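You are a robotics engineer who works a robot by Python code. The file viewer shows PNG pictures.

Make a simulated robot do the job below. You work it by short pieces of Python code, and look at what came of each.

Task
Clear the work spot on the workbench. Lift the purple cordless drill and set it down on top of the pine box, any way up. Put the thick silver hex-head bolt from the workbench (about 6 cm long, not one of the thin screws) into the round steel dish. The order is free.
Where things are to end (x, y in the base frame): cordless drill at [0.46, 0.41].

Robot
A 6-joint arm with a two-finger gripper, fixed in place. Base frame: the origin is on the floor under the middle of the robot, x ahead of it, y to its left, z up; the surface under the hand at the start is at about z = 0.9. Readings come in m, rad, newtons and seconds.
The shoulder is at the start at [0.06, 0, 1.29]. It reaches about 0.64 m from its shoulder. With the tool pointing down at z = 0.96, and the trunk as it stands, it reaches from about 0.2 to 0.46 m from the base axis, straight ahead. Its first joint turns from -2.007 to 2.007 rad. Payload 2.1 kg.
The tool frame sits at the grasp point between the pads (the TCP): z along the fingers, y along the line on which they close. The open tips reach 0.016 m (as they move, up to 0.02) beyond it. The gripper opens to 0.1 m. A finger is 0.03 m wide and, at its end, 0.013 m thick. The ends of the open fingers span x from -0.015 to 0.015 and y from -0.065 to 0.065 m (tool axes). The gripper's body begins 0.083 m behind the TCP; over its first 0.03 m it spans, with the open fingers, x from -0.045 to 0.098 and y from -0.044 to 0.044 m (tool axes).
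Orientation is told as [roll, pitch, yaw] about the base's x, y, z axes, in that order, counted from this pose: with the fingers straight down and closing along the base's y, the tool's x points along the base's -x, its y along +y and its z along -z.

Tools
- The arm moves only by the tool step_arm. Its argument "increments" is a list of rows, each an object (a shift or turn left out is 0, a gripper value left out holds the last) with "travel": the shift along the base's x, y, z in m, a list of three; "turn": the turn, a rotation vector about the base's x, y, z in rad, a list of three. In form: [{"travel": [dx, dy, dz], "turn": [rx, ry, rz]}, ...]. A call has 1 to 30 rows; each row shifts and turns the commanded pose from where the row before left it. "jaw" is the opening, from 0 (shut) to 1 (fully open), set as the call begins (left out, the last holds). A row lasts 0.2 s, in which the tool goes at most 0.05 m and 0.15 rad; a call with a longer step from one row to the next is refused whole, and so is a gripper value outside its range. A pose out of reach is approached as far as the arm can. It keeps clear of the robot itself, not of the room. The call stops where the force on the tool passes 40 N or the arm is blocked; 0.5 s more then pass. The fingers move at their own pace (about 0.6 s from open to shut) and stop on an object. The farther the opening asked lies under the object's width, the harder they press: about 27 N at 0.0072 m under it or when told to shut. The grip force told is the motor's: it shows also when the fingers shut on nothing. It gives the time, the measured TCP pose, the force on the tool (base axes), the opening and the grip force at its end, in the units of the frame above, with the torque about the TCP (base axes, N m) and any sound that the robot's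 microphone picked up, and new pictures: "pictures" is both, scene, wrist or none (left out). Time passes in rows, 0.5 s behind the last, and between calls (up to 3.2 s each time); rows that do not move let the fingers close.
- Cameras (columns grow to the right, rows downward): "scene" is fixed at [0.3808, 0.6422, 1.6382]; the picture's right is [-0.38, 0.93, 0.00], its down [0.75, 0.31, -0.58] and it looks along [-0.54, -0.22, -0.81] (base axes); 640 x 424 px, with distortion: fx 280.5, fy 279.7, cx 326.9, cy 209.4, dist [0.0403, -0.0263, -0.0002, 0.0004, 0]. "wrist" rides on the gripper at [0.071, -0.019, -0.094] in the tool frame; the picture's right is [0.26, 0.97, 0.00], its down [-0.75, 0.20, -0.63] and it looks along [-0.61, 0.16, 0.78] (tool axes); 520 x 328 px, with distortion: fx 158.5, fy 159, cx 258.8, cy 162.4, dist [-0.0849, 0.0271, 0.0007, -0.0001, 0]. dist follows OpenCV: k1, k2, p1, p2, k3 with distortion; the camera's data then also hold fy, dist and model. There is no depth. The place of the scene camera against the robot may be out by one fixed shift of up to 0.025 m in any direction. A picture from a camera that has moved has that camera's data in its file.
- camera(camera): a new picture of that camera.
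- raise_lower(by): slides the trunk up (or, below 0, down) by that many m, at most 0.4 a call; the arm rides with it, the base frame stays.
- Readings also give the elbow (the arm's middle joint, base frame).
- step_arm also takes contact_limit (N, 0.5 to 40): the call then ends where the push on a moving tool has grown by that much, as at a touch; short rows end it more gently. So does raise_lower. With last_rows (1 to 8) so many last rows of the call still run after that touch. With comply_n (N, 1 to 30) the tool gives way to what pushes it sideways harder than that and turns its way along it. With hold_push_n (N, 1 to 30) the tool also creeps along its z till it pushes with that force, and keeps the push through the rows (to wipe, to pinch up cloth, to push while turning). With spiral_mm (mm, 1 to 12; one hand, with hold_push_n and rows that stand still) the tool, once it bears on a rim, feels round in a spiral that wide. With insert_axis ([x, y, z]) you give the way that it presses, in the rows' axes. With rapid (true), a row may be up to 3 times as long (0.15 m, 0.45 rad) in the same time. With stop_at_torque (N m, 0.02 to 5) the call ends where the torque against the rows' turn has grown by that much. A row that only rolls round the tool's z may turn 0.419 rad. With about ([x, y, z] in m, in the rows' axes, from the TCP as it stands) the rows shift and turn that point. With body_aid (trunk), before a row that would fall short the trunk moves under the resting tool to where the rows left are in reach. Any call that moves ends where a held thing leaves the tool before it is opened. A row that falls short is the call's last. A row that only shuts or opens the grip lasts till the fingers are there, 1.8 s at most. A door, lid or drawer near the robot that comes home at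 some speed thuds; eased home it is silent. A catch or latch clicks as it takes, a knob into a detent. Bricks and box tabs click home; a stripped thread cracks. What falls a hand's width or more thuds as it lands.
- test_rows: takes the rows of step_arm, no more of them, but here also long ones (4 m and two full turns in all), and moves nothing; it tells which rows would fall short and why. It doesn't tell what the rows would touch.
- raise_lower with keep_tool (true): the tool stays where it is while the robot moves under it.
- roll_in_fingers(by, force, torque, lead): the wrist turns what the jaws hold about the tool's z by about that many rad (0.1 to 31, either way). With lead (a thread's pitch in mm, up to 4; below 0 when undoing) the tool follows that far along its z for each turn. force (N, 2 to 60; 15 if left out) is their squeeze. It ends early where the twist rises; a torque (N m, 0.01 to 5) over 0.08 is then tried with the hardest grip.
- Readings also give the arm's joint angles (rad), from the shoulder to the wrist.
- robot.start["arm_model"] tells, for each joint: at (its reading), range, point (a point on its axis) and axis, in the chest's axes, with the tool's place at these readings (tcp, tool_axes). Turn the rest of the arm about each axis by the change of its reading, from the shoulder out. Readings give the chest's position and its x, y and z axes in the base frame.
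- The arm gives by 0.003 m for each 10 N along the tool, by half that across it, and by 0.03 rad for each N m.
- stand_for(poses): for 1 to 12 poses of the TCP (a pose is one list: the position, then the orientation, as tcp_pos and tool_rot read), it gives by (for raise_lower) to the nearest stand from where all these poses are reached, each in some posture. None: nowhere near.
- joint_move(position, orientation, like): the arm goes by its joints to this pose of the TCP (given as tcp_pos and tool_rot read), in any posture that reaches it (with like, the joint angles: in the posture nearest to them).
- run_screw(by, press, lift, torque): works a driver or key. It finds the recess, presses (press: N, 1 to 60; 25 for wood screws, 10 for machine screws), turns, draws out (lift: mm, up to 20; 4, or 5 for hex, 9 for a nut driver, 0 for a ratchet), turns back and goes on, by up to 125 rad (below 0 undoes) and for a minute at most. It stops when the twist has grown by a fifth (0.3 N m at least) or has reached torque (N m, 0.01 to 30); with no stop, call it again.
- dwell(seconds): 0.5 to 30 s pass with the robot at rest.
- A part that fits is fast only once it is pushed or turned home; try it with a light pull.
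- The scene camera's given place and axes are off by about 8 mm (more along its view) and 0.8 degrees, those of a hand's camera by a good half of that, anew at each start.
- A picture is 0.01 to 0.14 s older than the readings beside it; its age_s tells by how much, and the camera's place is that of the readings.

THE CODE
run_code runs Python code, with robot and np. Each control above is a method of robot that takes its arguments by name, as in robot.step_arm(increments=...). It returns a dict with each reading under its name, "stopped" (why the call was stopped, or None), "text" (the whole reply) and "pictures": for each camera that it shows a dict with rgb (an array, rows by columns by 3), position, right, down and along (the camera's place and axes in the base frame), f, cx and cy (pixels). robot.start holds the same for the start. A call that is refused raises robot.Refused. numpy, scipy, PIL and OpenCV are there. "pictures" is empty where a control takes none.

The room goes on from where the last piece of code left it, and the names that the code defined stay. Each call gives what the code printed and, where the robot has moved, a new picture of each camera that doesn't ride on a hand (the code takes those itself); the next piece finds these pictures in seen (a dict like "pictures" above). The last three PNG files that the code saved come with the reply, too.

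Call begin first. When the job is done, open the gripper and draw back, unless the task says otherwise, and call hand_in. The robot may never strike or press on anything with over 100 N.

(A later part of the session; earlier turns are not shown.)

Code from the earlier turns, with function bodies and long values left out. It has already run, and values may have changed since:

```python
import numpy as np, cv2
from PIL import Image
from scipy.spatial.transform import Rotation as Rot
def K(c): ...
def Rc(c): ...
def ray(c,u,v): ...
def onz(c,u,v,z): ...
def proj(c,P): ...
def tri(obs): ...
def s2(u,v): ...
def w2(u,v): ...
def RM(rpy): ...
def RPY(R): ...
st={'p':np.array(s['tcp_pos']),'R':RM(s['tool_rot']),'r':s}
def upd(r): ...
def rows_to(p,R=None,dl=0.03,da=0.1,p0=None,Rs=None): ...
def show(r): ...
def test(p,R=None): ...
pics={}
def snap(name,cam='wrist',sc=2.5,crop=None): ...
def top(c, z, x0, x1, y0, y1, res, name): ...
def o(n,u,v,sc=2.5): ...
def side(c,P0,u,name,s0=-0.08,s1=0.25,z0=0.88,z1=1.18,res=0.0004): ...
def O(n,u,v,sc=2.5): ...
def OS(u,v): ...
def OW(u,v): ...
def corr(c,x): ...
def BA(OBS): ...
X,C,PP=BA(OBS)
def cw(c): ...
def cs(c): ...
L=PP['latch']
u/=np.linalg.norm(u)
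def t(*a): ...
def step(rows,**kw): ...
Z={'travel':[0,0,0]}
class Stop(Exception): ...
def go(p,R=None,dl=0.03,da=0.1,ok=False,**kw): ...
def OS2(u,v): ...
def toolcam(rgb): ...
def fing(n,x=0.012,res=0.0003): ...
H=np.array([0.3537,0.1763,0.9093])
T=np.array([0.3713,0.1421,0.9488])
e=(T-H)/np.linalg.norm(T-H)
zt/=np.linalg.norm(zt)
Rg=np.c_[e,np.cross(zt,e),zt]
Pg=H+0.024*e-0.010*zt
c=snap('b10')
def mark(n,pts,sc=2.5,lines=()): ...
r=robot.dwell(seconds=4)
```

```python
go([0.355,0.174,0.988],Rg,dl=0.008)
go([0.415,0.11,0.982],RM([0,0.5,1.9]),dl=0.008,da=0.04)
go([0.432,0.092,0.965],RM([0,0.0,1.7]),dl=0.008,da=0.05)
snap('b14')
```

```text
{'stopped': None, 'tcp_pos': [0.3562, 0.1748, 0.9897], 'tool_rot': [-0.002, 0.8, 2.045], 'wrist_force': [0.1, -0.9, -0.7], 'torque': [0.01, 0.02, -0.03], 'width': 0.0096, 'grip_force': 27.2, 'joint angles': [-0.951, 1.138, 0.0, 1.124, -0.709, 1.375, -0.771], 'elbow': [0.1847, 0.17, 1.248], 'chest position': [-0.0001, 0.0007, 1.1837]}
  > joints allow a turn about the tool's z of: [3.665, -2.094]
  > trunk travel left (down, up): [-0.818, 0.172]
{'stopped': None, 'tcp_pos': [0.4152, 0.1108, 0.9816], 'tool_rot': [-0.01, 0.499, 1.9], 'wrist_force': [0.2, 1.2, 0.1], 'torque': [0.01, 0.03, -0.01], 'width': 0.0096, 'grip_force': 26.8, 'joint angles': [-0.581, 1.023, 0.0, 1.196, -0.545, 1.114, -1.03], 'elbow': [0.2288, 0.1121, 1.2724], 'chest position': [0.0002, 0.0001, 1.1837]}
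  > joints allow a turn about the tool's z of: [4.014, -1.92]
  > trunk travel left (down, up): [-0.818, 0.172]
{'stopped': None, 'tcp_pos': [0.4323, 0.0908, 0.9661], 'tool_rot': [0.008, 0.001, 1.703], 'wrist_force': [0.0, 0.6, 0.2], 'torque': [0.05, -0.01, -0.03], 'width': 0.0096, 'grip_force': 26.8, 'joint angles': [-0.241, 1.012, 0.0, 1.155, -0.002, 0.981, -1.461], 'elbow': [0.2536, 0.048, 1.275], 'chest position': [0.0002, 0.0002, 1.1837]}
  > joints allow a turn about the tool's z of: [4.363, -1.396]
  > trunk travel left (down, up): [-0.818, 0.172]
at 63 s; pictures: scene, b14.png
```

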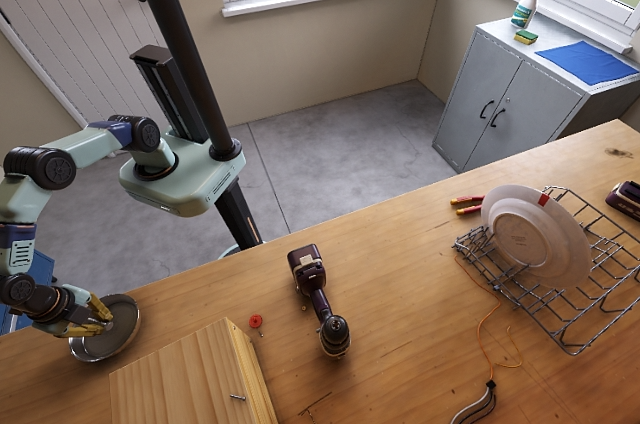

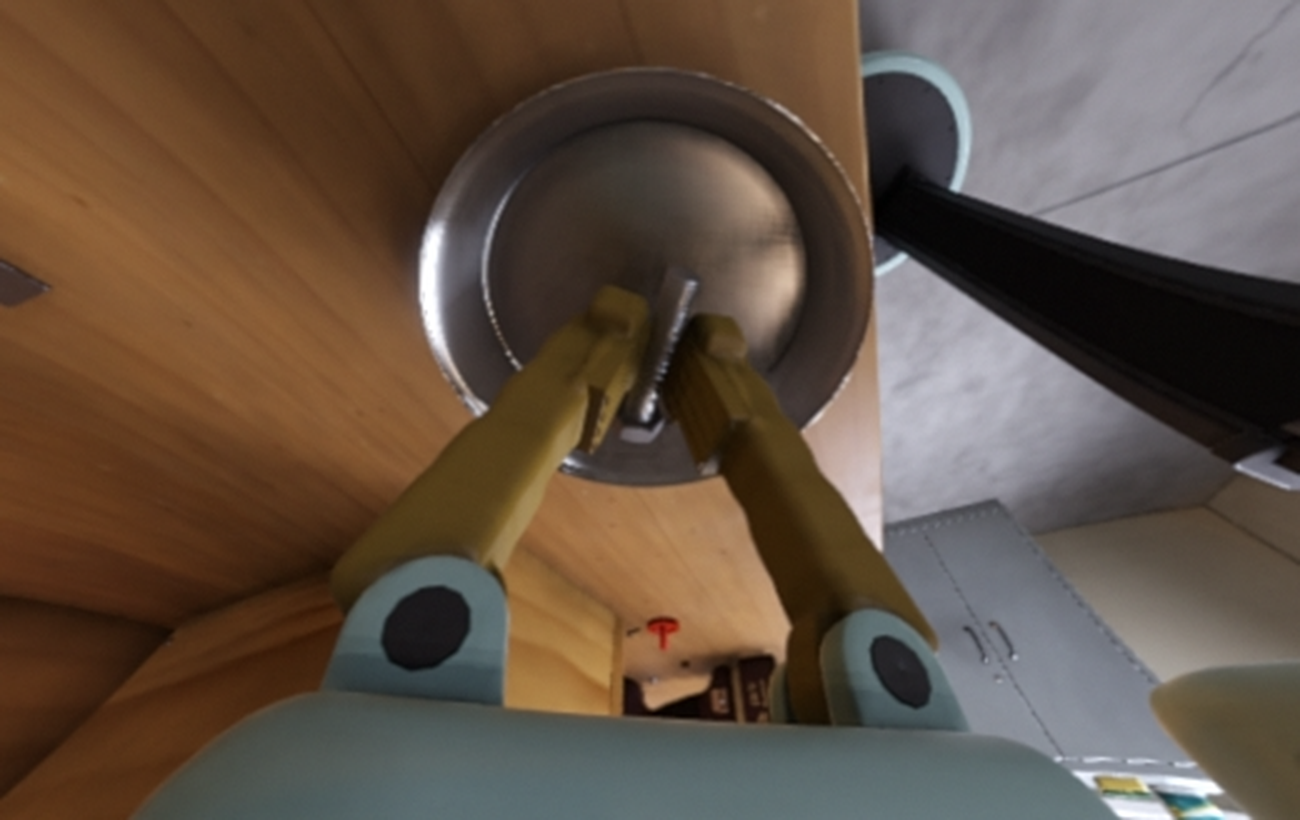

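```python
Rv=RM([0,0,1.7])
go([0.432,0.092,0.94],Rv,dl=0.008)
r=go([0.432,0.092,0.921],Rv,dl=0.002,contact_limit=2.5,ok=True)
step([{'travel':[0,0,0.001]}])
step([Z]*4,jaw=0.28)
snap('b15')
go([0.432,0.092,1.0],Rv,dl=0.012)
snap('b16')
```

```text
{'stopped': None, 'tcp_pos': [0.4317, 0.0931, 0.9398], 'tool_rot': [0.0, 0.001, 1.701], 'wrist_force': [0.2, 0.0, 0.0], 'torque': [0.0, 0.01, -0.02], 'width': 0.0096, 'grip_force': 26.9, 'joint angles': [-0.244, 1.073, 0.0, 1.171, -0.002, 0.897, -1.457], 'elbow': [0.2591, 0.0493, 1.2609], 'chest position': [0.0002, 0.0004, 1.1837]}
  > joints allow a turn about the tool's z of: [4.363, -1.571]
  > trunk travel left (down, up): [-0.818, 0.172]
{'stopped': "stopped in row 5: the force on the tool changed by as much as was asked; the commanded pose now lies on the row's line, as far along as the tool got", 'tcp_pos': [0.4311, 0.0922, 0.9338], 'tool_rot': [0.0, 0.001, 1.701], 'wrist_force': [0.3, 0.8, -0.4], 'torque': [0.01, -0.01, -0.01], 'width': 0.0096, 'grip_force': 27.1, 'joint angles': [-0.244, 1.087, 0.0, 1.175, -0.002, 0.88, -1.457], 'elbow': [0.2602, 0.0505, 1.2616], 'chest position': [0.0001, 0.0005, 1.1837]}
  > joints allow a turn about the tool's z of: [4.363, -1.571]
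  > trunk travel left (down, up): [-0.819, 0.171]
  > stopped in row 5: the force on the tool changed by as much as was asked; the commanded pose now lies on the row's line, as far along as the tool got
{'stopped': None, 'tcp_pos': [0.4298, 0.0927, 0.9353], 'tool_rot': [0.0, 0.001, 1.701], 'wrist_force': [-0.3, 0.9, -0.1], 'torque': [-0.01, -0.01, 0.02], 'width': 0.0096, 'grip_force': 26.6, 'joint angles': [-0.243, 1.087, 0.0, 1.173, -0.002, 0.883, -1.459], 'elbow': [0.2602, 0.0505, 1.2616], 'chest position': [0.0002, 0.0005, 1.1837]}
  > joints allow a turn about the tool's z of: [4.363, -1.571]
  > trunk travel left (down, up): [-0.819, 0.171]
{'stopped': None, 'tcp_pos': [0.4296, 0.0907, 0.9344], 'tool_rot': [-0.001, 0.002, 1.696], 'wrist_force': [0.0, -0.1, 0.4], 'torque': [-0.03, -0.01, -0.01], 'width': 0.0281, 'grip_force': 0.0, 'joint angles': [-0.243, 1.084, 0.0, 1.18, -0.002, 0.88, -1.45], 'elbow': [0.2613, 0.049, 1.2604], 'chest position': [0.0001, 0.0004, 1.1837]}
  > mean force: [0.06, -0.01, -0.24]
  > joints allow a turn about the tool's z of: [4.363, -1.571]
  > trunk travel left (down, up): [-0.819, 0.171]
{'stopped': None, 'tcp_pos': [0.4329, 0.0932, 1.0011], 'tool_rot': [-0.004, -0.003, 1.7], 'wrist_force': [0.8, -0.4, 0.3], 'torque': [0.0, 0.01, -0.03], 'width': 0.0281, 'grip_force': 0.1, 'joint angles': [-0.241, 0.927, 0.0, 1.148, 0.003, 1.063, -1.461], 'elbow': [0.2448, 0.0473, 1.289], 'chest position': [-0.0002, 0.0005, 1.1837]}
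  > joints allow a turn about the tool's z of: [4.363, -1.396]
  > trunk travel left (down, up): [-0.819, 0.171]
at 69 s; pictures: scene, b15.png, b16.png
```

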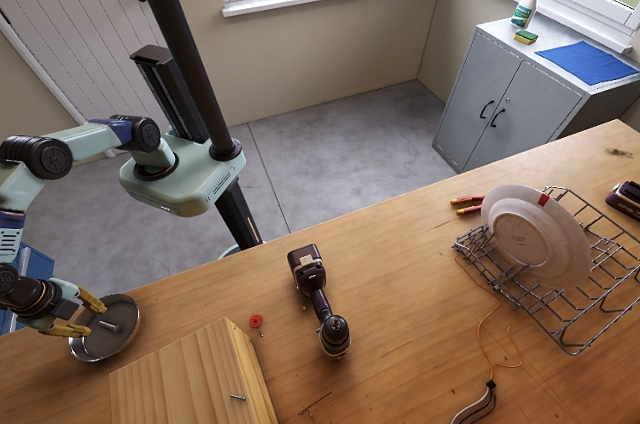

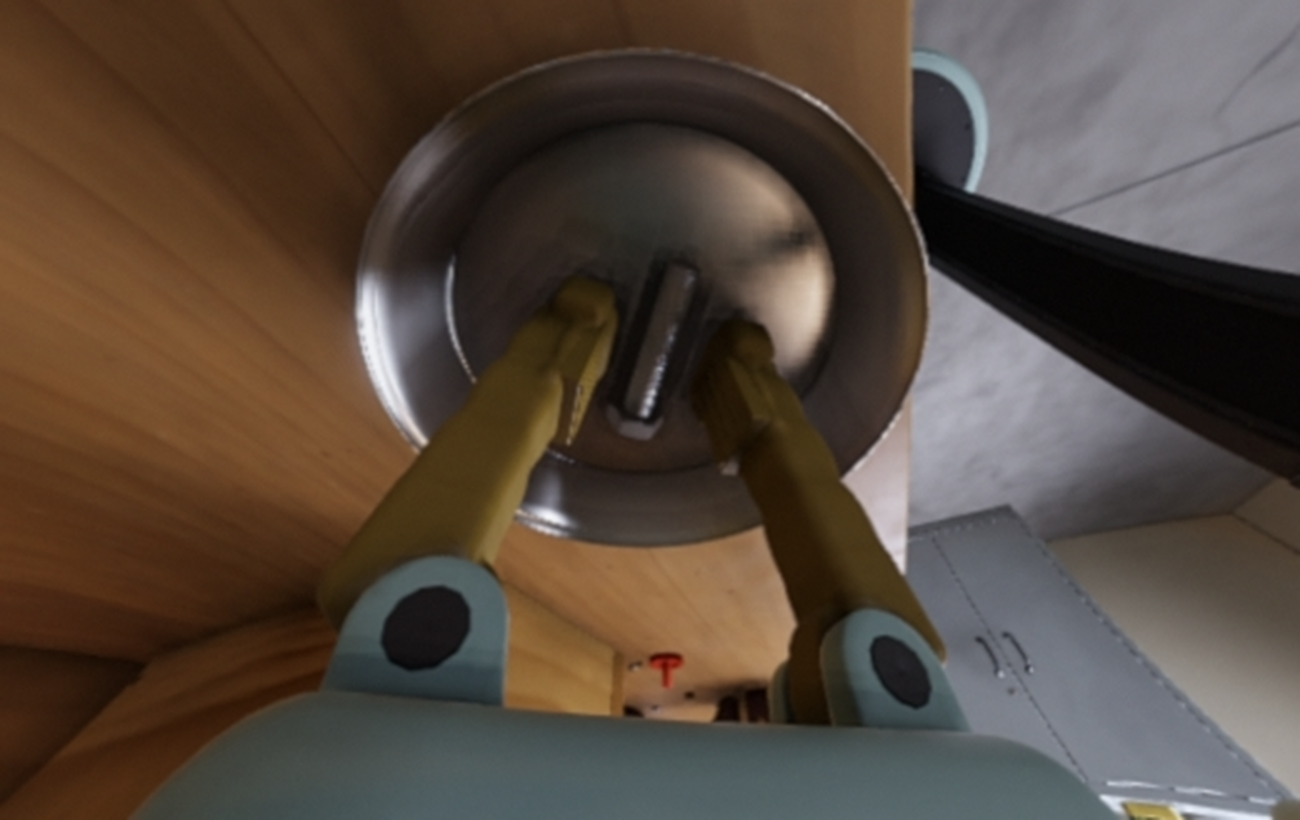

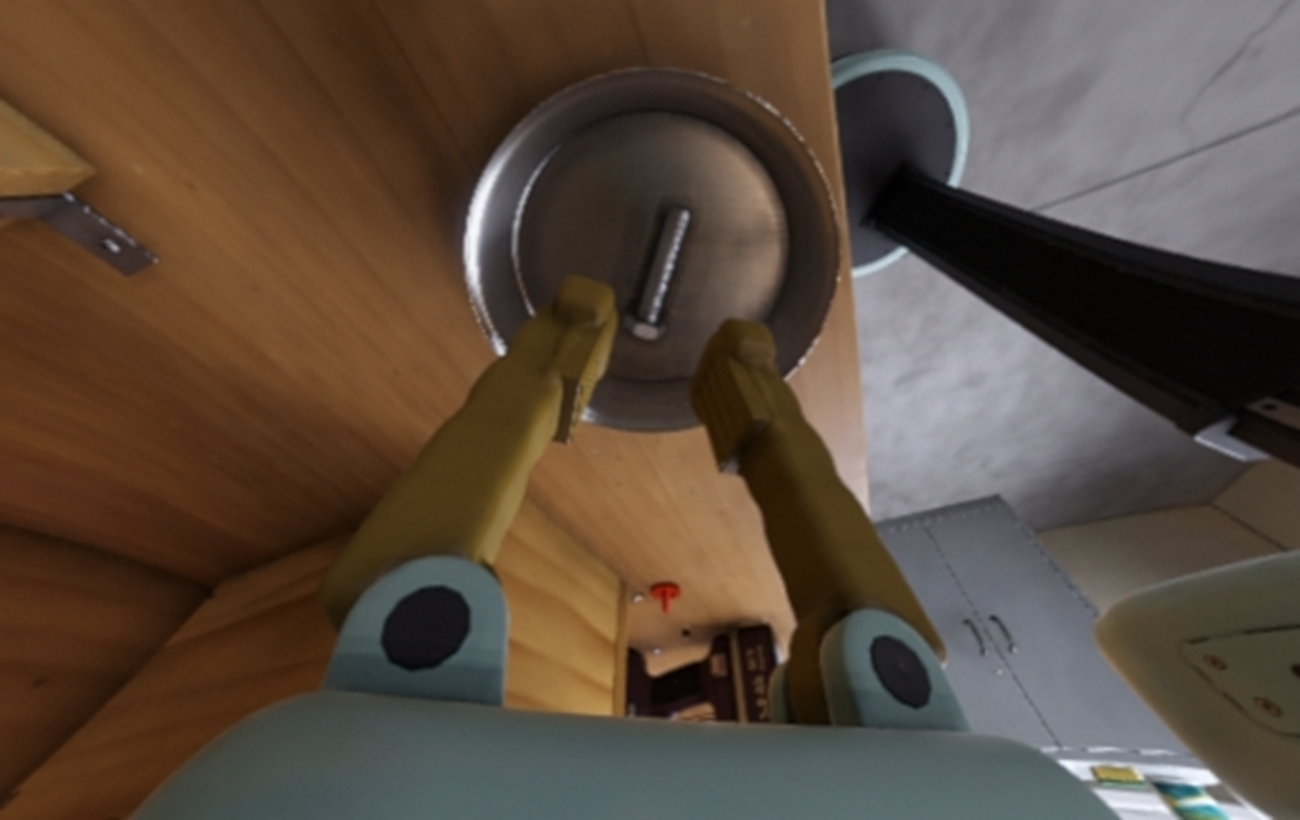

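```python
go([0.36,0.14,1.1],RM([0,0,1.0]),jaw=0.6)
r=robot.raise_lower(by=0.15);upd(r);show(r)
def Rzy(z,y):
    z=np.array(z,float);z/=np.linalg.norm(z);y=np.array(y,float);y-=z*(y@z);y/=np.linalg.norm(y);return np.c_[np.cross(y,z),y,z]
go([0.16,0.34,1.27],RM([0,0,1.2]))
Rs1=Rzy([0.35,0.6,-0.7],[-0.45,-0.5,-0.7])
print(Rs1,RPY(Rs1))
test([0.2,0.47,1.27],Rs1)
```

```text
{'stopped': None, 'tcp_pos': [0.3597, 0.1395, 1.0996], 'tool_rot': [0.007, -0.002, 0.998], 'wrist_force': [0.2, -0.1, 0.6], 'torque': [0.0, 0.0, 0.01], 'width': 0.06, 'grip_force': 0.0, 'joint angles': [-0.431, 0.501, 0.0, 1.424, 0.005, 1.218, -0.569], 'elbow': [0.1793, 0.0552, 1.3599], 'chest position': [0.0004, 0.0005, 1.1837]}
  > joints allow a turn about the tool's z of: [3.491, -2.443]
  > trunk travel left (down, up): [-0.819, 0.171]
{'stopped': None, 'tcp_pos': [0.359, 0.1393, 1.2492], 'tool_rot': [0.007, -0.002, 1.0], 'wrist_force': [-0.1, 0.3, 0.3], 'torque': [0.02, -0.01, 0.0], 'width': 0.06, 'grip_force': 0.2, 'joint angles': [-0.433, 0.499, 0.0, 1.428, 0.005, 1.215, -0.571], 'elbow': [0.178, 0.0567, 1.513], 'chest position': [0.0008, -0.0009, 1.3348]}
  > trunk travel left (down, up): [-0.969, 0.021]
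{'stopped': None, 'tcp_pos': [0.1595, 0.3396, 1.2713], 'tool_rot': [-0.005, -0.001, 1.201], 'wrist_force': [-0.1, -0.1, -0.1], 'torque': [-0.03, 0.02, -0.01], 'width': 0.06, 'grip_force': 0.0, 'joint angles': [-1.29, 0.604, 0.0, 1.145, -0.005, 1.389, 0.091], 'elbow': [0.1021, 0.1442, 1.498], 'chest position': [0.0006, -0.0008, 1.3348]}
  > joints allow a turn about the tool's z of: [2.793, -2.967]
  > trunk travel left (down, up): [-0.969, 0.021]
[[ 0.80474006 -0.47584601  0.35491409]
 [-0.5852655  -0.53598913  0.60842415]
 [-0.09928611 -0.69734226 -0.70982818]] [-0.77652533 -0.09944996  2.51279637]
every row is in reach
at 76 s; pictures: scene
```

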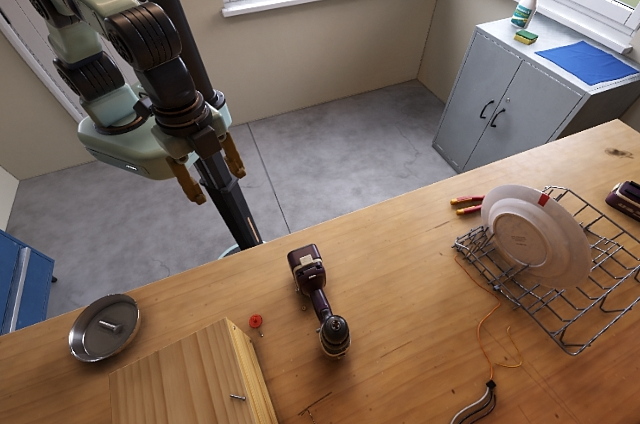

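```python
def toolview(c,ax,name,res=0.0004):
    a=np.arange(-0.13,0.13,res);zs=np.arange(-0.3,0.04,res)
    Zz,A=np.meshgrid(zs,a,indexing='ij');P=np.zeros(A.shape+(3,));P[...,ax]=A;P[...,2]=Zz
    P=P.reshape(-1,3)@st['R'].T+st['p']
    uv=proj(c,P).reshape(*A.shape,2).astype(np.float32);im=cv2.remap(c['rgb'],uv[...,0],uv[...,1],cv2.INTER_CUBIC)
    im=(255*(im/255.)**0.6).astype(np.uint8).copy()
    for z in np.arange(-0.3,0.04,0.02):
        i=int(round((z+0.3)/res));cv2.putText(im,'%.2f'%z,(2,i+4),0,0.4,(0,255,0),1)
        for y in np.arange(-0.12,0.13,0.02): cv2.circle(im,(int(round((y+0.13)/res)),i),1,(0,255,0) if abs(y)>1e-6 else (255,0,0),-1)
    return im
go([0.2,0.47,1.27],Rs1)
c=cs(robot.camera(camera='scene')['pictures']['scene']);i1=toolview(c,0,'g1')
print(st['R'].T@(c['position']-st['p']))
Rs2=Rs1@Rot.from_rotvec([0,0,np.pi/2]).as_matrix()
go([0.2,0.47,1.27],Rs2,da=0.14)
c=cs(robot.camera(camera='scene')['pictures']['scene']);i2=toolview(c,1,'g2')
print(st['R'].T@(c['position']-st['p']))
Image.fromarray(np.hstack([i1,i2])).save('g.png')
```

```text
{'stopped': None, 'tcp_pos': [0.2013, 0.4703, 1.2693], 'tool_rot': [-0.767, -0.092, 2.508], 'wrist_force': [-0.2, -0.4, -0.9], 'torque': [0.0, 0.0, 0.02], 'width': 0.06, 'grip_force': 0.1, 'joint angles': [-1.388, 0.621, 0.0, 1.431, -0.632, 0.422, -0.588], 'elbow': [0.0892, 0.15, 1.4938], 'chest position': [0.0007, -0.0009, 1.3348]}
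  > joints allow a turn about the tool's z of: [3.491, -2.443]
  > trunk travel left (down, up): [-0.969, 0.021]
[ 0.00848562 -0.42815099 -0.09073108]
{'stopped': None, 'tcp_pos': [0.2008, 0.4707, 1.2687], 'tool_rot': [0.135, -0.774, 0.841], 'wrist_force': [0.0, 0.6, 0.3], 'torque': [0.02, 0.0, -0.02], 'width': 0.06, 'grip_force': 0.0, 'joint angles': [-1.393, 0.616, 0.0, 1.45, -0.679, 0.408, 1.035], 'elbow': [0.0865, 0.1487, 1.4952], 'chest position': [0.0006, -0.001, 1.3348]}
  > joints allow a turn about the tool's z of: [1.92, -4.014]
  > trunk travel left (down, up): [-0.969, 0.021]
[-0.42966045 -0.00709353 -0.08621151]
at 82 s; pictures: scene, g.png
```

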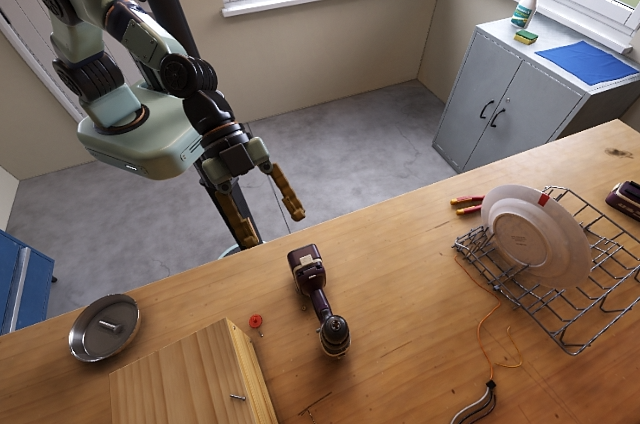

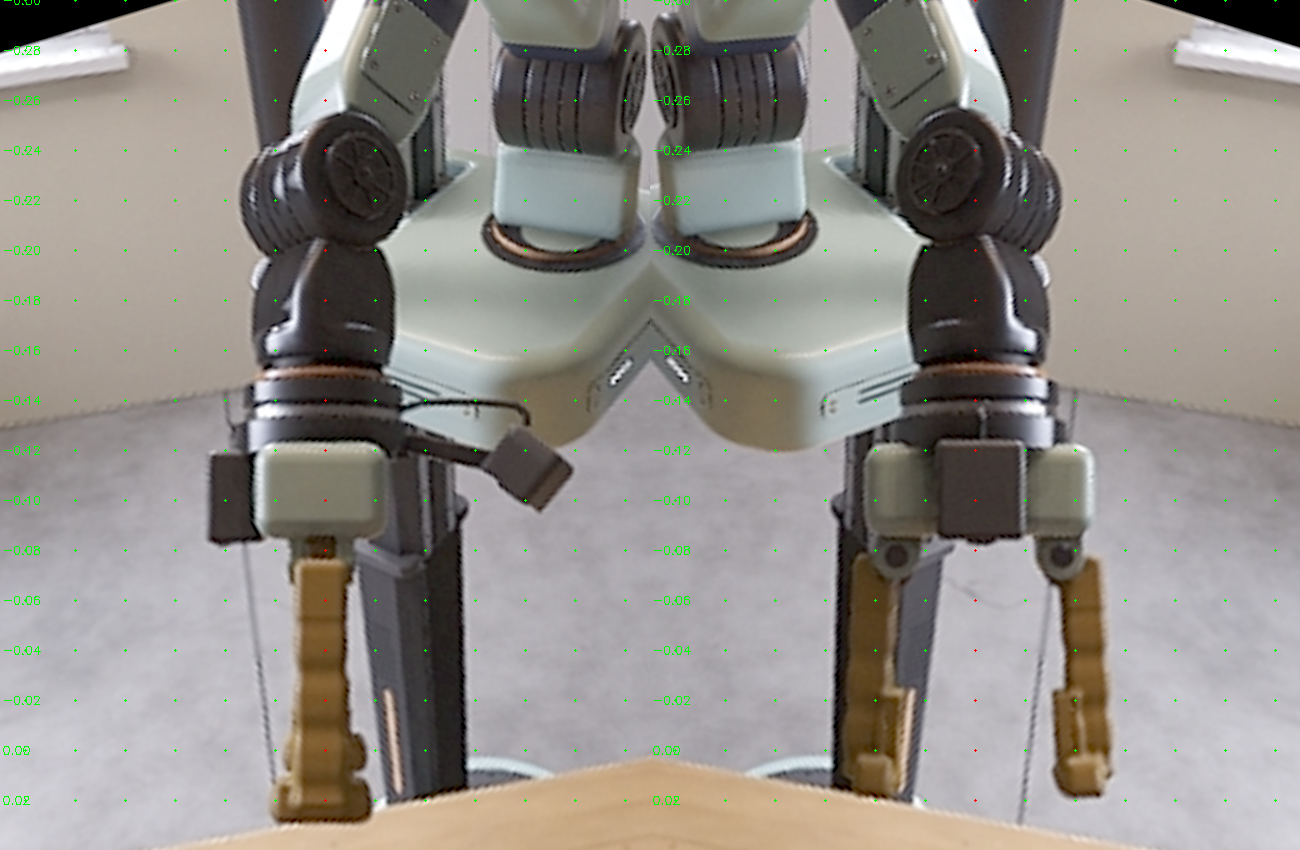

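```python
U=np.array([u[0],u[1],0]);N=np.array([u[1],-u[0],0]);ZZ=np.array([0,0,1.]);L0=np.array([L[0],L[1],0])
def D(s_,n_,z_): return L0+s_*U+n_*N+z_*ZZ
def toD(p): p=np.array(p)-L0; return np.stack([p@U,p@N,p@ZZ],-1)
def plane(c,P0,A,B,a0,a1,b0,b1,res=0.0004,g=0.6,gs=0.02):
    a=np.arange(a0,a1,res);b=np.arange(b1,b0,-res);Bb,Aa=np.meshgrid(b,a,indexing='ij')
    P=P0+Aa[...,None]*A+Bb[...,None]*B
    uv=proj(c,P.reshape(-1,3)).reshape(*Aa.shape,2).astype(np.float32);im=cv2.remap(c['rgb'],uv[...,0],uv[...,1],cv2.INTER_CUBIC)
    im=(255*(im/255.)**g).astype(np.uint8).copy()
    for y in np.arange(np.ceil(b0/gs)*gs,b1,gs):
        i=int(round((b1-y)/res));cv2.putText(im,'%.2f'%y,(2,i+4),0,0.4,(0,255,0),1)
        for x in np.arange(np.ceil(a0/gs)*gs,a1,gs): cv2.circle(im,(int(round((x-a0)/res)),i),1,(0,255,0),-1)
    for x in np.arange(np.ceil(a0/gs)*gs,a1,gs): cv2.putText(im,'%.2f'%x,(int(round((x-a0)/res))-14,12),0,0.4,(0,255,0),1)
    return im
a=plane(C['S'],D(0,0,0.958),N,U,-0.08,0.08,-0.08,0.24)
b=plane(C['S'],D(0,0,1.025),N,U,-0.08,0.08,-0.08,0.24)
c_=plane(C['v5'],D(-0.038,0,0),N,ZZ,-0.08,0.08,0.84,1.16)
Image.fromarray(np.hstack([a,b,c_[:a.shape[0]]])).save('g.png')
print('nut',toD(PP['nut']),'red',toD(PP['red']),'sm',toD(PP['sm']),'small',toD([0.2229,0.5761,0.9056]),'c1',toD(PP['c1']),'far',toD([0.5936,0.729,1.09]),'shoulder',toD([0.06,0,0]))
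```

```text
nut [0.06229261 0.03910511 0.90511741] red [0.0466951  0.15952041 0.90560067] sm [0.08397665 0.15397113 0.9017812 ] small [ 0.12196316 -0.00978317  0.9056    ] c1 [0.07942921 0.18101813 1.09035935] far [0.49386626 0.14016675 1.09      ] shoulder [-0.39736245  0.28809018  0.        ]
at 82 s; pictures: g.png
```

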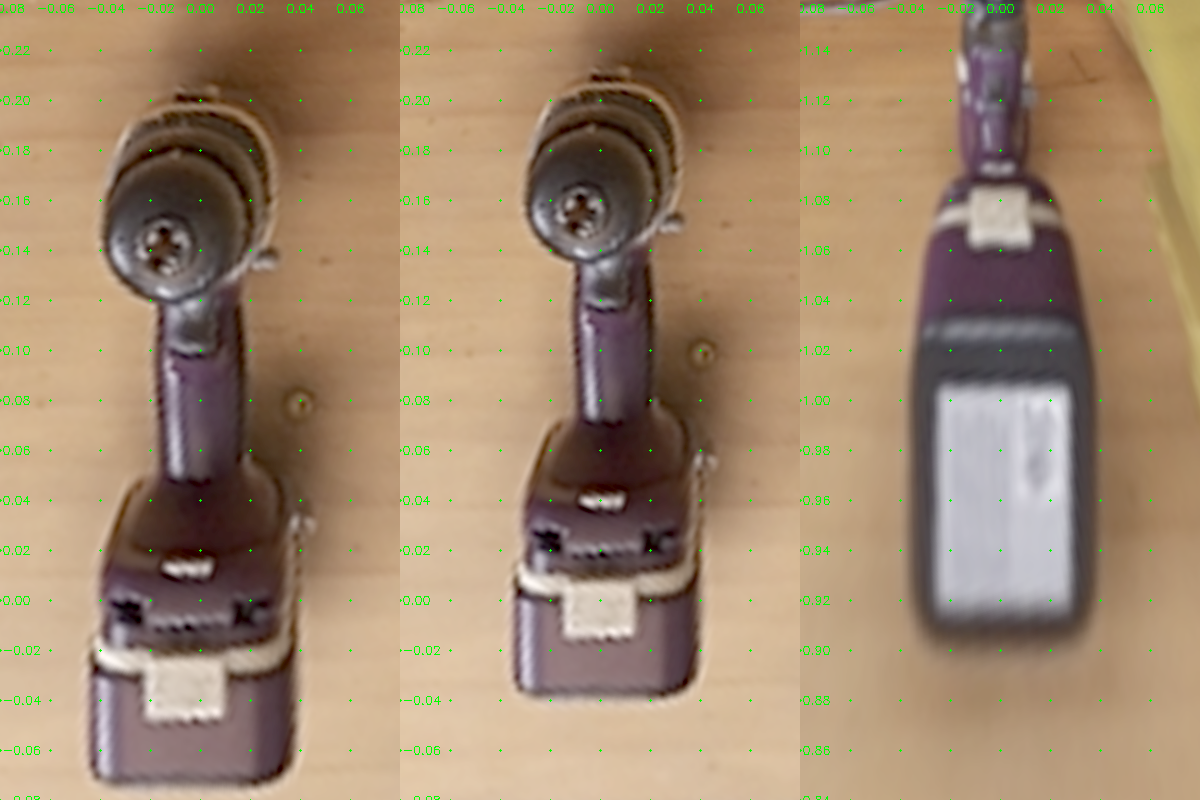

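```python
def boxpts(x0,x1,y0,y1,z0,z1,d=0.006):
    g=[np.linspace(a,b,max(2,int((b-a)/d)+1)) for a,b in((x0,x1),(y0,y1),(z0,z1))]
    P=np.stack(np.meshgrid(*g,indexing='ij'),-1);m=np.zeros(P.shape[:3],bool)
    m[[0,-1]]=1;m[:,[0,-1]]=1;m[:,:,[0,-1]]=1;return P[m]
def cyl(r,z0,z1):
    a=np.linspace(0,2*np.pi,24,endpoint=False);return np.array([[r*np.cos(t_),r*np.sin(t_),z] for t_ in a for z in np.linspace(z0,z1,6)])
def hand(w):
    F=[]
    for sg in(1,-1):
        P=np.vstack([boxpts(-.015,.015,0,.016,-.025,.02,0.004),boxpts(-.011,.011,.004,.02,-.08,-.025)])
        P[:,1]=sg*(P[:,1]+0.025+(w/2-0.025)*np.clip((P[:,2]+0.08)/0.08,0,1));F.append(P)
    B=np.vstack([boxpts(-.025,.025,-.044,.044,-.12,-.083),boxpts(-.045,-.024,-.017,.017,-.12,-.083),boxpts(.03,.098,-.036,-.003,-.135,-.093),cyl(.036,-.15,-.12),cyl(.03,-.2,-.15),cyl(.042,-.25,-.2)])
    return np.vstack(F),B
def sdbox(P,lo,hi,r=0):
    lo=np.array(lo)+r;hi=np.array(hi)-r;q=np.maximum(lo-P,P-hi);return np.linalg.norm(np.maximum(q,0),axis=1)+np.minimum(q.max(1),0)-r
BA_=np.array([0.643,0.766,0]);BC=np.array([0.766,-0.643,0]);c1=np.array([0.3259,0.41,0])
def sd_pine(P):
    q=P-c1;return sdbox(np.c_[q@BA_,q@BC,P[:,2]],[0,0,0.9],[0.416,0.196,1.091])
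def sd_drill(Q):
    batt=np.minimum(sdbox(Q,[-.04,-.037,.9],[.022,.039,1.034],.008),sdbox(Q,[0,-.034,.905],[.046,.036,1.018],.012))
    batt=np.minimum(batt,sdbox(Q,[.026,.03,.915],[.046,.047,.95]))
    bar=np.minimum(sdbox(Q,[.142,-.032,.9],[.208,.032,1.104],.028),sdbox(Q,[.125,-.022,.925],[.16,.024,1.02],.01))
    trig=sdbox(Q,[.097,-.009,.97],[.128,.01,1.0],.003)
    return batt,bar,trig
sl=np.radians(12);hv=np.cos(sl)*U+np.sin(sl)*ZZ;fv=-np.sin(sl)*U+np.cos(sl)*ZZ
def grasp(sG,phi,beta,d=0.0):
    G=D(sG,0.0005,0.956+(sG-0.08)*np.tan(sl))
    rad=np.sin(phi)*N+np.cos(phi)*fv
    a=np.sin(beta)*hv-np.cos(beta)*rad
    x=np.cos(beta)*hv+np.sin(beta)*rad
    R=np.c_[x,np.cross(a,x),a]
    return G-d*a,R
def evalg(p,R,w=0.058):
    F,B=hand(w);F=F@R.T+p;B=B@R.T+p;A=np.vstack([F,B])
    b,br,tr=sd_drill(toD(A));W=p-0.22*R[:,2]
    return dict(r=np.hypot(W[0]-0.06,W[1]),table=A[:,2].min()-0.9,batt=b.min(),bar=br.min(),trig=tr.min(),pine=sd_pine(A).min(),nut=np.linalg.norm(A-PP['nut'],axis=1).min()-0.006,red=np.linalg.norm(A-(PP['red']+[0,0,0.015]),axis=1).min()-0.015)
for sG in(0.075,0.085):
  for ph in(45,55,65,75,85):
    for be in(10,15,20,25,30):
        p,R=grasp(sG,np.radians(ph),np.radians(be),0.003);e_=evalg(p,R)
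        if e_['r']<0.428: print(sG,ph,be,{k:round(v*1000) for k,v in e_.items()})
```

```text
0.075 45 10 {'r': 423, 'table': 8, 'batt': -3, 'bar': 27, 'trig': 16, 'pine': 37, 'nut': 11, 'red': 73}
0.075 45 15 {'r': 407, 'table': 8, 'batt': -9, 'bar': 26, 'trig': 16, 'pine': 53, 'nut': 11, 'red': 73}
0.075 45 20 {'r': 393, 'table': 7, 'batt': -14, 'bar': 25, 'trig': 16, 'pine': 65, 'nut': 11, 'red': 73}
0.075 45 25 {'r': 379, 'table': 7, 'batt': -18, 'bar': 24, 'trig': 16, 'pine': 65, 'nut': 11, 'red': 73}
0.075 45 30 {'r': 367, 'table': 8, 'batt': -21, 'bar': 24, 'trig': 16, 'pine': 65, 'nut': 11, 'red': 73}
0.075 55 10 {'r': 422, 'table': 6, 'batt': -2, 'bar': 27, 'trig': 15, 'pine': 23, 'nut': 11, 'red': 55}
0.075 55 15 {'r': 406, 'table': 5, 'batt': -7, 'bar': 26, 'trig': 15, 'pine': 41, 'nut': 10, 'red': 55}
0.075 55 20 {'r': 390, 'table': 5, 'batt': -11, 'bar': 25, 'trig': 15, 'pine': 46, 'nut': 10, 'red': 55}
0.075 55 25 {'r': 376, 'table': 5, 'batt': -14, 'bar': 24, 'trig': 14, 'pine': 45, 'nut': 10, 'red': 55}
0.075 55 30 {'r': 364, 'table': 5, 'batt': -17, 'bar': 23, 'trig': 13, 'pine': 45, 'nut': 10, 'red': 55}
0.075 65 10 {'r': 425, 'table': 5, 'batt': -1, 'bar': 27, 'trig': 14, 'pine': 17, 'nut': 9, 'red': 35}
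0.075 65 15 {'r': 408, 'table': 5, 'batt': -5, 'bar': 26, 'trig': 13, 'pine': 34, 'nut': 8, 'red': 35}
0.075 65 20 {'r': 392, 'table': 5, 'batt': -9, 'bar': 25, 'trig': 13, 'pine': 31, 'nut': 7, 'red': 35}
0.075 65 25 {'r': 377, 'table': 5, 'batt': -13, 'bar': 24, 'trig': 12, 'pine': 30, 'nut': 6, 'red': 35}
0.075 65 30 {'r': 364, 'table': 5, 'batt': -16, 'bar': 23, 'trig': 11, 'pine': 29, 'nut': 5, 'red': 35}
0.075 75 15 {'r': 412, 'table': 5, 'batt': -3, 'bar': 26, 'trig': 12, 'pine': 24, 'nut': 2, 'red': 17}
0.075 75 20 {'r': 396, 'table': 5, 'batt': -7, 'bar': 25, 'trig': 11, 'pine': 21, 'nut': 2, 'red': 19}
0.075 75 25 {'r': 381, 'table': 6, 'batt': -11, 'bar': 24, 'trig': 10, 'pine': 19, 'nut': 1, 'red': 20}
0.075 75 30 {'r': 367, 'table': 6, 'batt': -14, 'bar': 23, 'trig': 9, 'pine': 18, 'nut': 2, 'red': 22}
0.075 85 15 {'r': 418, 'table': 7, 'batt': -2, 'bar': 26, 'trig': 11, 'pine': 18, 'nut': -3, 'red': -5}
0.075 85 20 {'r': 402, 'table': 6, 'batt': -4, 'bar': 25, 'trig': 10, 'pine': 15, 'nut': -3, 'red': -3}
0.075 85 25 {'r': 386, 'table': 5, 'batt': -6, 'bar': 24, 'trig': 9, 'pine': 13, 'nut': -3, 'red': 4}
0.075 85 30 {'r': 372, 'table': 3, 'batt': -10, 'bar': 23, 'trig': 7, 'pine': 12, 'nut': -3, 'red': 13}
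0.085 45 15 {'r': 417, 'table': 10, 'batt': 0, 'bar': 15, 'trig': 7, 'pine': 44, 'nut': 18, 'red': 73}
0.085 45 20 {'r': 402, 'table': 10, 'batt': -8, 'bar': 15, 'trig': 8, 'pine': 60, 'nut': 17, 'red': 73}
0.085 45 25 {'r': 388, 'table': 10, 'batt': -13, 'bar': 14, 'trig': 8, 'pine': 64, 'nut': 17, 'red': 73}
0.085 45 30 {'r': 377, 'table': 10, 'batt': -18, 'bar': 14, 'trig': 9, 'pine': 64, 'nut': 16, 'red': 73}
0.085 55 15 {'r': 415, 'table': 8, 'batt': 2, 'bar': 15, 'trig': 6, 'pine': 31, 'nut': 16, 'red': 55}
0.085 55 20 {'r': 400, 'table': 7, 'batt': -3, 'bar': 14, 'trig': 6, 'pine': 45, 'nut': 15, 'red': 55}
0.085 55 25 {'r': 386, 'table': 7, 'batt': -9, 'bar': 14, 'trig': 6, 'pine': 44, 'nut': 14, 'red': 55}
0.085 55 30 {'r': 373, 'table': 8, 'batt': -13, 'bar': 13, 'trig': 6, 'pine': 44, 'nut': 13, 'red': 55}
0.085 65 15 {'r': 417, 'table': 7, 'batt': 4, 'bar': 15, 'trig': 4, 'pine': 25, 'nut': 13, 'red': 36}
0.085 65 20 {'r': 401, 'table': 7, 'batt': -1, 'bar': 14, 'trig': 4, 'pine': 30, 'nut': 12, 'red': 36}
0.085 65 25 {'r': 387, 'table': 7, 'batt': -6, 'bar': 14, 'trig': 4, 'pine': 29, 'nut': 10, 'red': 36}
0.085 65 30 {'r': 374, 'table': 7, 'batt': -10, 'bar': 13, 'trig': 3, 'pine': 28, 'nut': 8, 'red': 35}
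0.085 75 15 {'r': 422, 'table': 7, 'batt': 6, 'bar': 15, 'trig': 3, 'pine': 18, 'nut': 10, 'red': 17}
0.085 75 20 {'r': 406, 'table': 7, 'batt': 2, 'bar': 14, 'trig': 3, 'pine': 20, 'nut': 7, 'red': 18}
0.085 75 25 {'r': 390, 'table': 8, 'batt': -2, 'bar': 14, 'trig': 2, 'pine': 18, 'nut': 5, 'red': 20}
0.085 75 30 {'r': 377, 'table': 8, 'batt': -7, 'bar': 13, 'trig': 1, 'pine': 17, 'nut': 3, 'red': 22}
0.085 85 20 {'r': 412, 'table': 8, 'batt': 6, 'bar': 14, 'trig': 1, 'pine': 14, 'nut': 3, 'red': -4}
0.085 85 25 {'r': 396, 'table': 7, 'batt': 3, 'bar': 14, 'trig': 0, 'pine': 12, 'nut': -1, 'red': 0}
0.085 85 30 {'r': 382, 'table': 5, 'batt': -1, 'bar': 13, 'trig': -1, 'pine': 11, 'nut': -4, 'red': 6}
at 82 s; pictures: none, as the robot has not moved
```

```python
pG,RG=grasp(0.081,np.radians(55),np.radians(14),0.003);print(pG,RPY(RG))
aG=RG[:,2]
for b in(0,0.02,0.04,0.06,0.08,0.1):
    print(b,{k:round(v*1000) for k,v in evalg(pG-b*aG,RG,0.064).items()})
pH=pG-0.06*aG+[0,0,0.2]
go([0.2,0.47,1.27],Rs1,da=0.14)
test(pH,RG)
```

```text
[0.20172297 0.53765915 0.95769479] [-1.01823593  0.34422184 -2.57923722]
0 {'r': 415, 'table': 4, 'batt': -1, 'bar': 20, 'trig': 10, 'pine': 31, 'nut': 11, 'red': 55}
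0.02 {'r': 404, 'table': 14, 'batt': -3, 'bar': 27, 'trig': 10, 'pine': 34, 'nut': 11, 'red': 55}
0.04 {'r': 394, 'table': 24, 'batt': -5, 'bar': 40, 'trig': 16, 'pine': 18, 'nut': 14, 'red': 53}
0.06 {'r': 384, 'table': 34, 'batt': -5, 'bar': 51, 'trig': 28, 'pine': 3, 'nut': 29, 'red': 52}
0.08 {'r': 375, 'table': 44, 'batt': -4, 'bar': 62, 'trig': 45, 'pine': 0, 'nut': 48, 'red': 50}
0.1 {'r': 366, 'table': 54, 'batt': 9, 'bar': 75, 'trig': 64, 'pine': -1, 'nut': 67, 'red': 49}
{'stopped': None, 'tcp_pos': [0.1978, 0.4702, 1.2715], 'tool_rot': [-0.773, -0.098, 2.511], 'wrist_force': [0.1, 0.7, -0.2], 'torque': [-0.02, -0.02, 0.0], 'width': 0.06, 'grip_force': 0.0, 'joint angles': [-1.395, 0.609, 0.0, 1.447, -0.644, 0.414, -0.574], 'elbow': [0.086, 0.1493, 1.4949], 'chest position': [0.0004, -0.0009, 1.3348]}
  > joints allow a turn about the tool's z of: [3.491, -2.443]
  > trunk travel left (down, up): [-0.969, 0.021]
every row is in reach
at 85 s; pictures: scene
```

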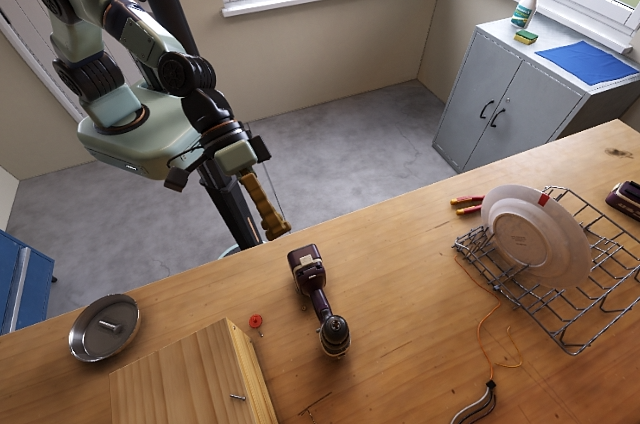

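```python
go(pH,RG,dl=0.02,da=0.07)
for dz in(0.2,0.15,0.12,0.1,0.08,0.06):
    print(dz,{k:round(v*1000) for k,v in evalg(pG-0.05*aG+0.015*U+[0,0,dz],RG,0.06).items()})
r=robot.raise_lower(by=-0.08,keep_tool=True);upd(r);show(r)
c=snap('d1');C['d1']=cw(c)
```

```text
{'stopped': None, 'tcp_pos': [0.2213, 0.4879, 1.1873], 'tool_rot': [-1.019, 0.343, -2.572], 'wrist_force': [-0.2, 0.8, -0.3], 'torque': [-0.02, 0.03, 0.0], 'width': 0.06, 'grip_force': 0.2, 'joint angles': [-0.934, 1.126, 0.0, 1.131, -1.688, -0.829, -0.883], 'elbow': [0.1851, 0.1684, 1.4016], 'chest position': [0.0009, -0.0007, 1.3348]}
  > joints allow a turn about the tool's z of: [3.84, -2.094]
  > trunk travel left (down, up): [-0.969, 0.021]
0.2 {'r': 403, 'table': 231, 'batt': 116, 'bar': 77, 'trig': 139, 'pine': 107, 'nut': 220, 'red': 224}
0.15 {'r': 403, 'table': 181, 'batt': 79, 'bar': 56, 'trig': 94, 'pine': 69, 'nut': 171, 'red': 180}
0.12 {'r': 403, 'table': 151, 'batt': 56, 'bar': 51, 'trig': 69, 'pine': 45, 'nut': 141, 'red': 154}
0.1 {'r': 403, 'table': 131, 'batt': 45, 'bar': 50, 'trig': 56, 'pine': 30, 'nut': 121, 'red': 136}
0.08 {'r': 403, 'table': 111, 'batt': 36, 'bar': 41, 'trig': 46, 'pine': 19, 'nut': 101, 'red': 119}
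0.06 {'r': 403, 'table': 91, 'batt': 33, 'bar': 36, 'trig': 37, 'pine': 19, 'nut': 82, 'red': 102}
{'stopped': None, 'tcp_pos': [0.2207, 0.4884, 1.1889], 'tool_rot': [-1.019, 0.343, -2.574], 'wrist_force': [-1.2, 0.3, -0.6], 'torque': [0.01, 0.0, 0.02], 'width': 0.06, 'grip_force': 0.1, 'joint angles': [-0.935, 0.92, 0.0, 1.131, -1.864, -0.867, -0.613], 'elbow': [0.1729, 0.1537, 1.3636], 'chest position': [-0.0004, 0.0017, 1.2552]}
  > trunk travel left (down, up): [-0.889, 0.101]
at 91 s; pictures: scene, d1.png
```

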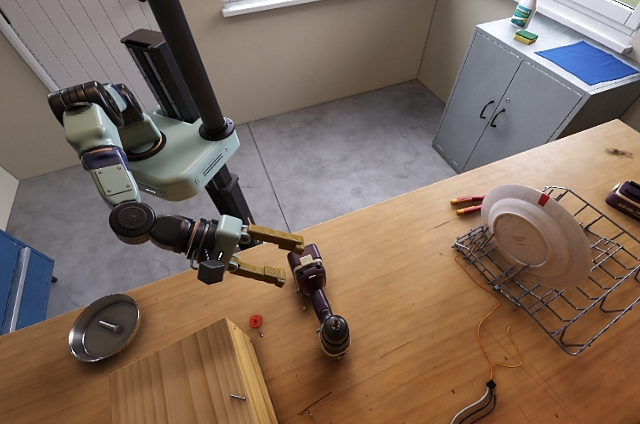

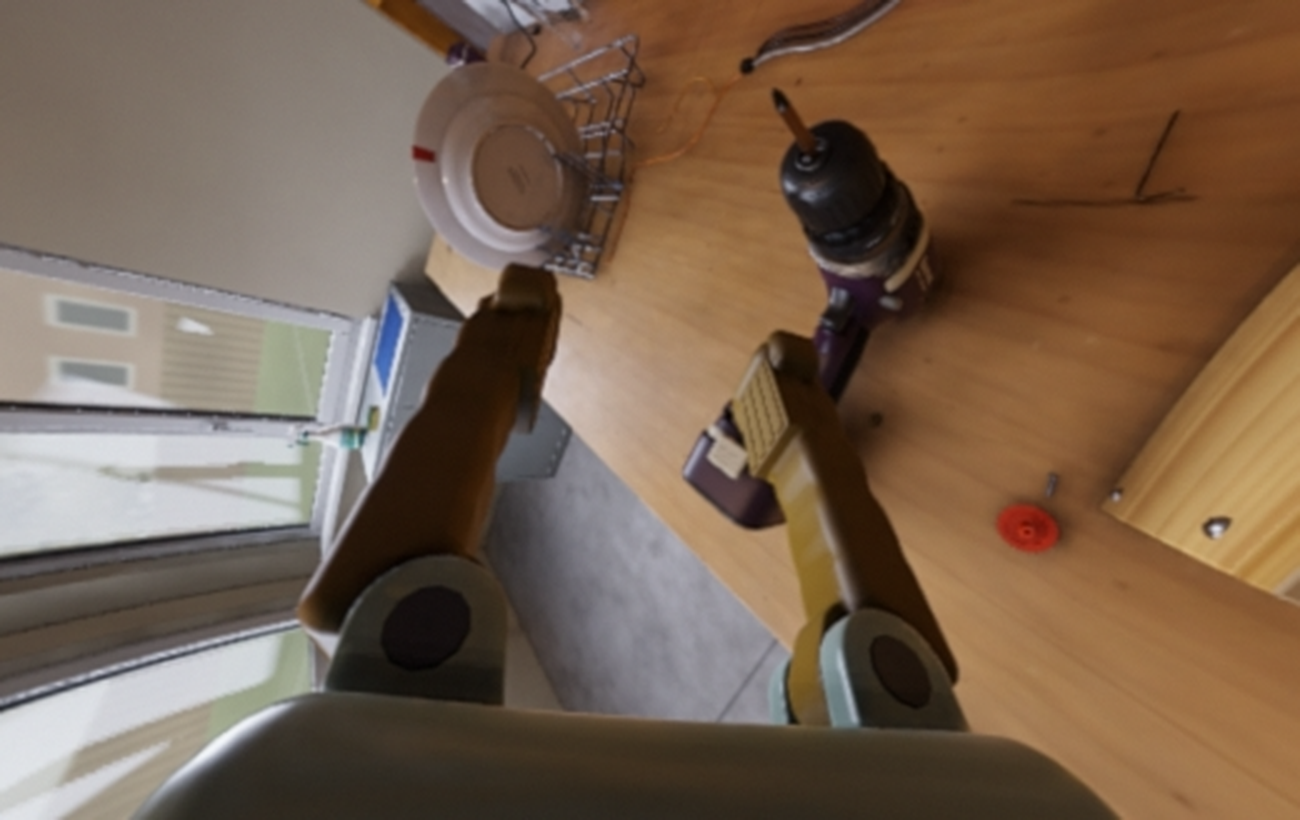

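```python
p1=pG-0.045*aG+0.012*U+[0,0,0.2]
go(p1,RG,dl=0.01)
r=robot.raise_lower(by=-0.11,contact_limit=6);upd(r);show(r)
c=snap('d2');C['d2']=cw(c)
print({k:round(v*1000) for k,v in evalg(st['p'],st['R'],0.06).items()})
```

```text
{'stopped': None, 'tcp_pos': [0.224, 0.5085, 1.1796], 'tool_rot': [-1.018, 0.34, -2.573], 'wrist_force': [0.1, 0.0, 0.6], 'torque': [0.04, -0.02, 0.0], 'width': 0.06, 'grip_force': 0.0, 'joint angles': [-0.956, 1.061, 0.0, 0.895, -1.939, -0.883, -0.485], 'elbow': [0.1778, 0.1712, 1.3387], 'chest position': [-0.0003, 0.0019, 1.2552]}
  > joints allow a turn about the tool's z of: [3.491, -2.443]
  > trunk travel left (down, up): [-0.889, 0.101]
{'stopped': None, 'tcp_pos': [0.2246, 0.5092, 1.0691], 'tool_rot': [-1.018, 0.34, -2.575], 'wrist_force': [0.4, 0.4, -0.1], 'torque': [0.0, 0.0, 0.0], 'width': 0.06, 'grip_force': 0.0, 'joint angles': [-0.958, 1.063, 0.0, 0.897, -1.932, -0.878, -0.492], 'elbow': [0.1753, 0.1662, 1.2266], 'chest position': [0.0003, -0.0004, 1.147]}
  > trunk travel left (down, up): [-0.779, 0.211]
{'r': 404, 'table': 117, 'batt': 37, 'bar': 42, 'trig': 47, 'pine': 24, 'nut': 107, 'red': 126}
at 99 s; pictures: scene, d2.png
```

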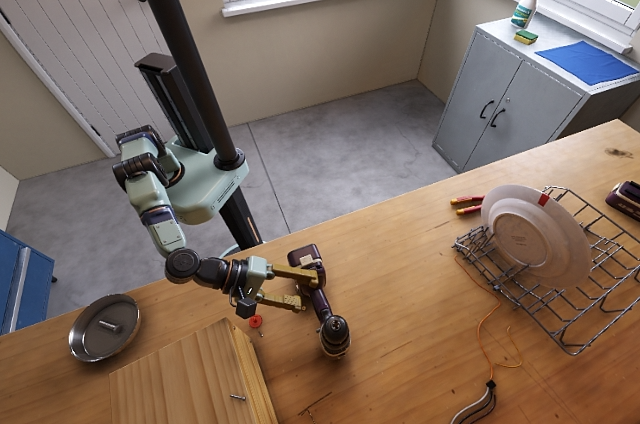

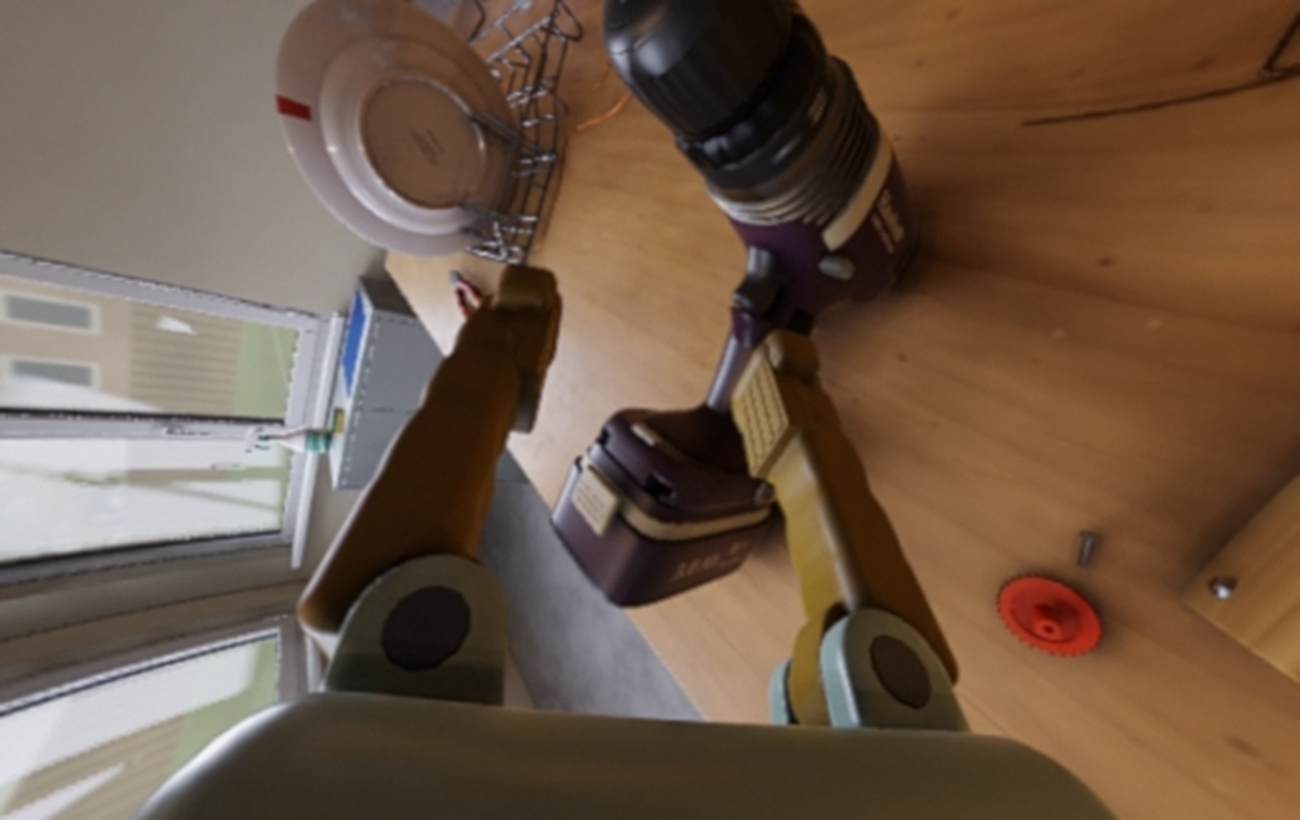

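```python
def chk(p,R,w=0.06,n=5,p0=None,Rs=None):
    p0=st['p'] if p0 is None else p0;Rs=st['R'] if Rs is None else Rs
    rv=Rot.from_matrix(R@Rs.T).as_rotvec();m={}
    for f in np.linspace(0,1,n+1)[1:]:
        e_=evalg(p0+f*(p-p0),Rot.from_rotvec(f*rv).as_matrix()@Rs,w)
        for k,v in e_.items(): m[k]=(max if k=='r' else min)(m.get(k,v),v)
    print({k:round(v*1000) for k,v in m.items()})
p2=pG-0.04*aG+0.008*U+[0,0,0.012]
chk(p2,RG,n=10);print(toD(p2),toD(st['p']))
go([p2[0],p2[1],st['p'][2]],RG,dl=0.005)
r=robot.raise_lower(by=float(p2[2]-st['p'][2]),contact_limit=4);upd(r);show(r)
c=snap('d3');C['d3']=cw(c)
print({k:round(v*1000) for k,v in evalg(st['p'],st['R'],0.06).items()})
Image.fromarray(np.hstack([plane(C['d2'],D(0,0.0,0),U,ZZ,0,0.2,0.89,1.06,0.00025,gs=0.01),plane(C['d3'],D(0,0.0,0),U,ZZ,0,0.2,0.89,1.06,0.00025,gs=0.01)])).save('g.png')
```

```text
{'r': 404, 'table': 38, 'batt': 6, 'bar': 33, 'trig': 13, 'pine': 18, 'nut': 29, 'red': 63}
[0.07384911 0.03467725 0.98945794] [0.076393   0.03922561 1.0691    ]
{'stopped': None, 'tcp_pos': [0.2191, 0.5106, 1.0697], 'tool_rot': [-1.017, 0.35, -2.584], 'wrist_force': [-0.5, 0.5, -0.4], 'torque': [-0.03, 0.03, -0.01], 'width': 0.06, 'grip_force': 0.0, 'joint angles': [-0.974, 1.033, 0.0, 0.955, -1.908, -0.843, -0.522], 'elbow': [0.1752, 0.1668, 1.2326], 'chest position': [0.0001, -0.0005, 1.147]}
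  > joints allow a turn about the tool's z of: [3.491, -2.443]
  > trunk travel left (down, up): [-0.779, 0.211]
{'stopped': None, 'tcp_pos': [0.2199, 0.5113, 0.9889], 'tool_rot': [-1.017, 0.35, -2.584], 'wrist_force': [-0.2, 0.2, 0.1], 'torque': [0.03, 0.0, 0.01], 'width': 0.06, 'grip_force': 0.0, 'joint angles': [-0.974, 1.037, 0.0, 0.946, -1.911, -0.845, -0.515], 'elbow': [0.1717, 0.1689, 1.1545], 'chest position': [0.0001, 0.0002, 1.0661]}
  > trunk travel left (down, up): [-0.699, 0.291]
{'r': 401, 'table': 37, 'batt': 7, 'bar': 32, 'trig': 12, 'pine': 18, 'nut': 29, 'red': 63}
at 106 s; pictures: scene, d3.png, g.png
```

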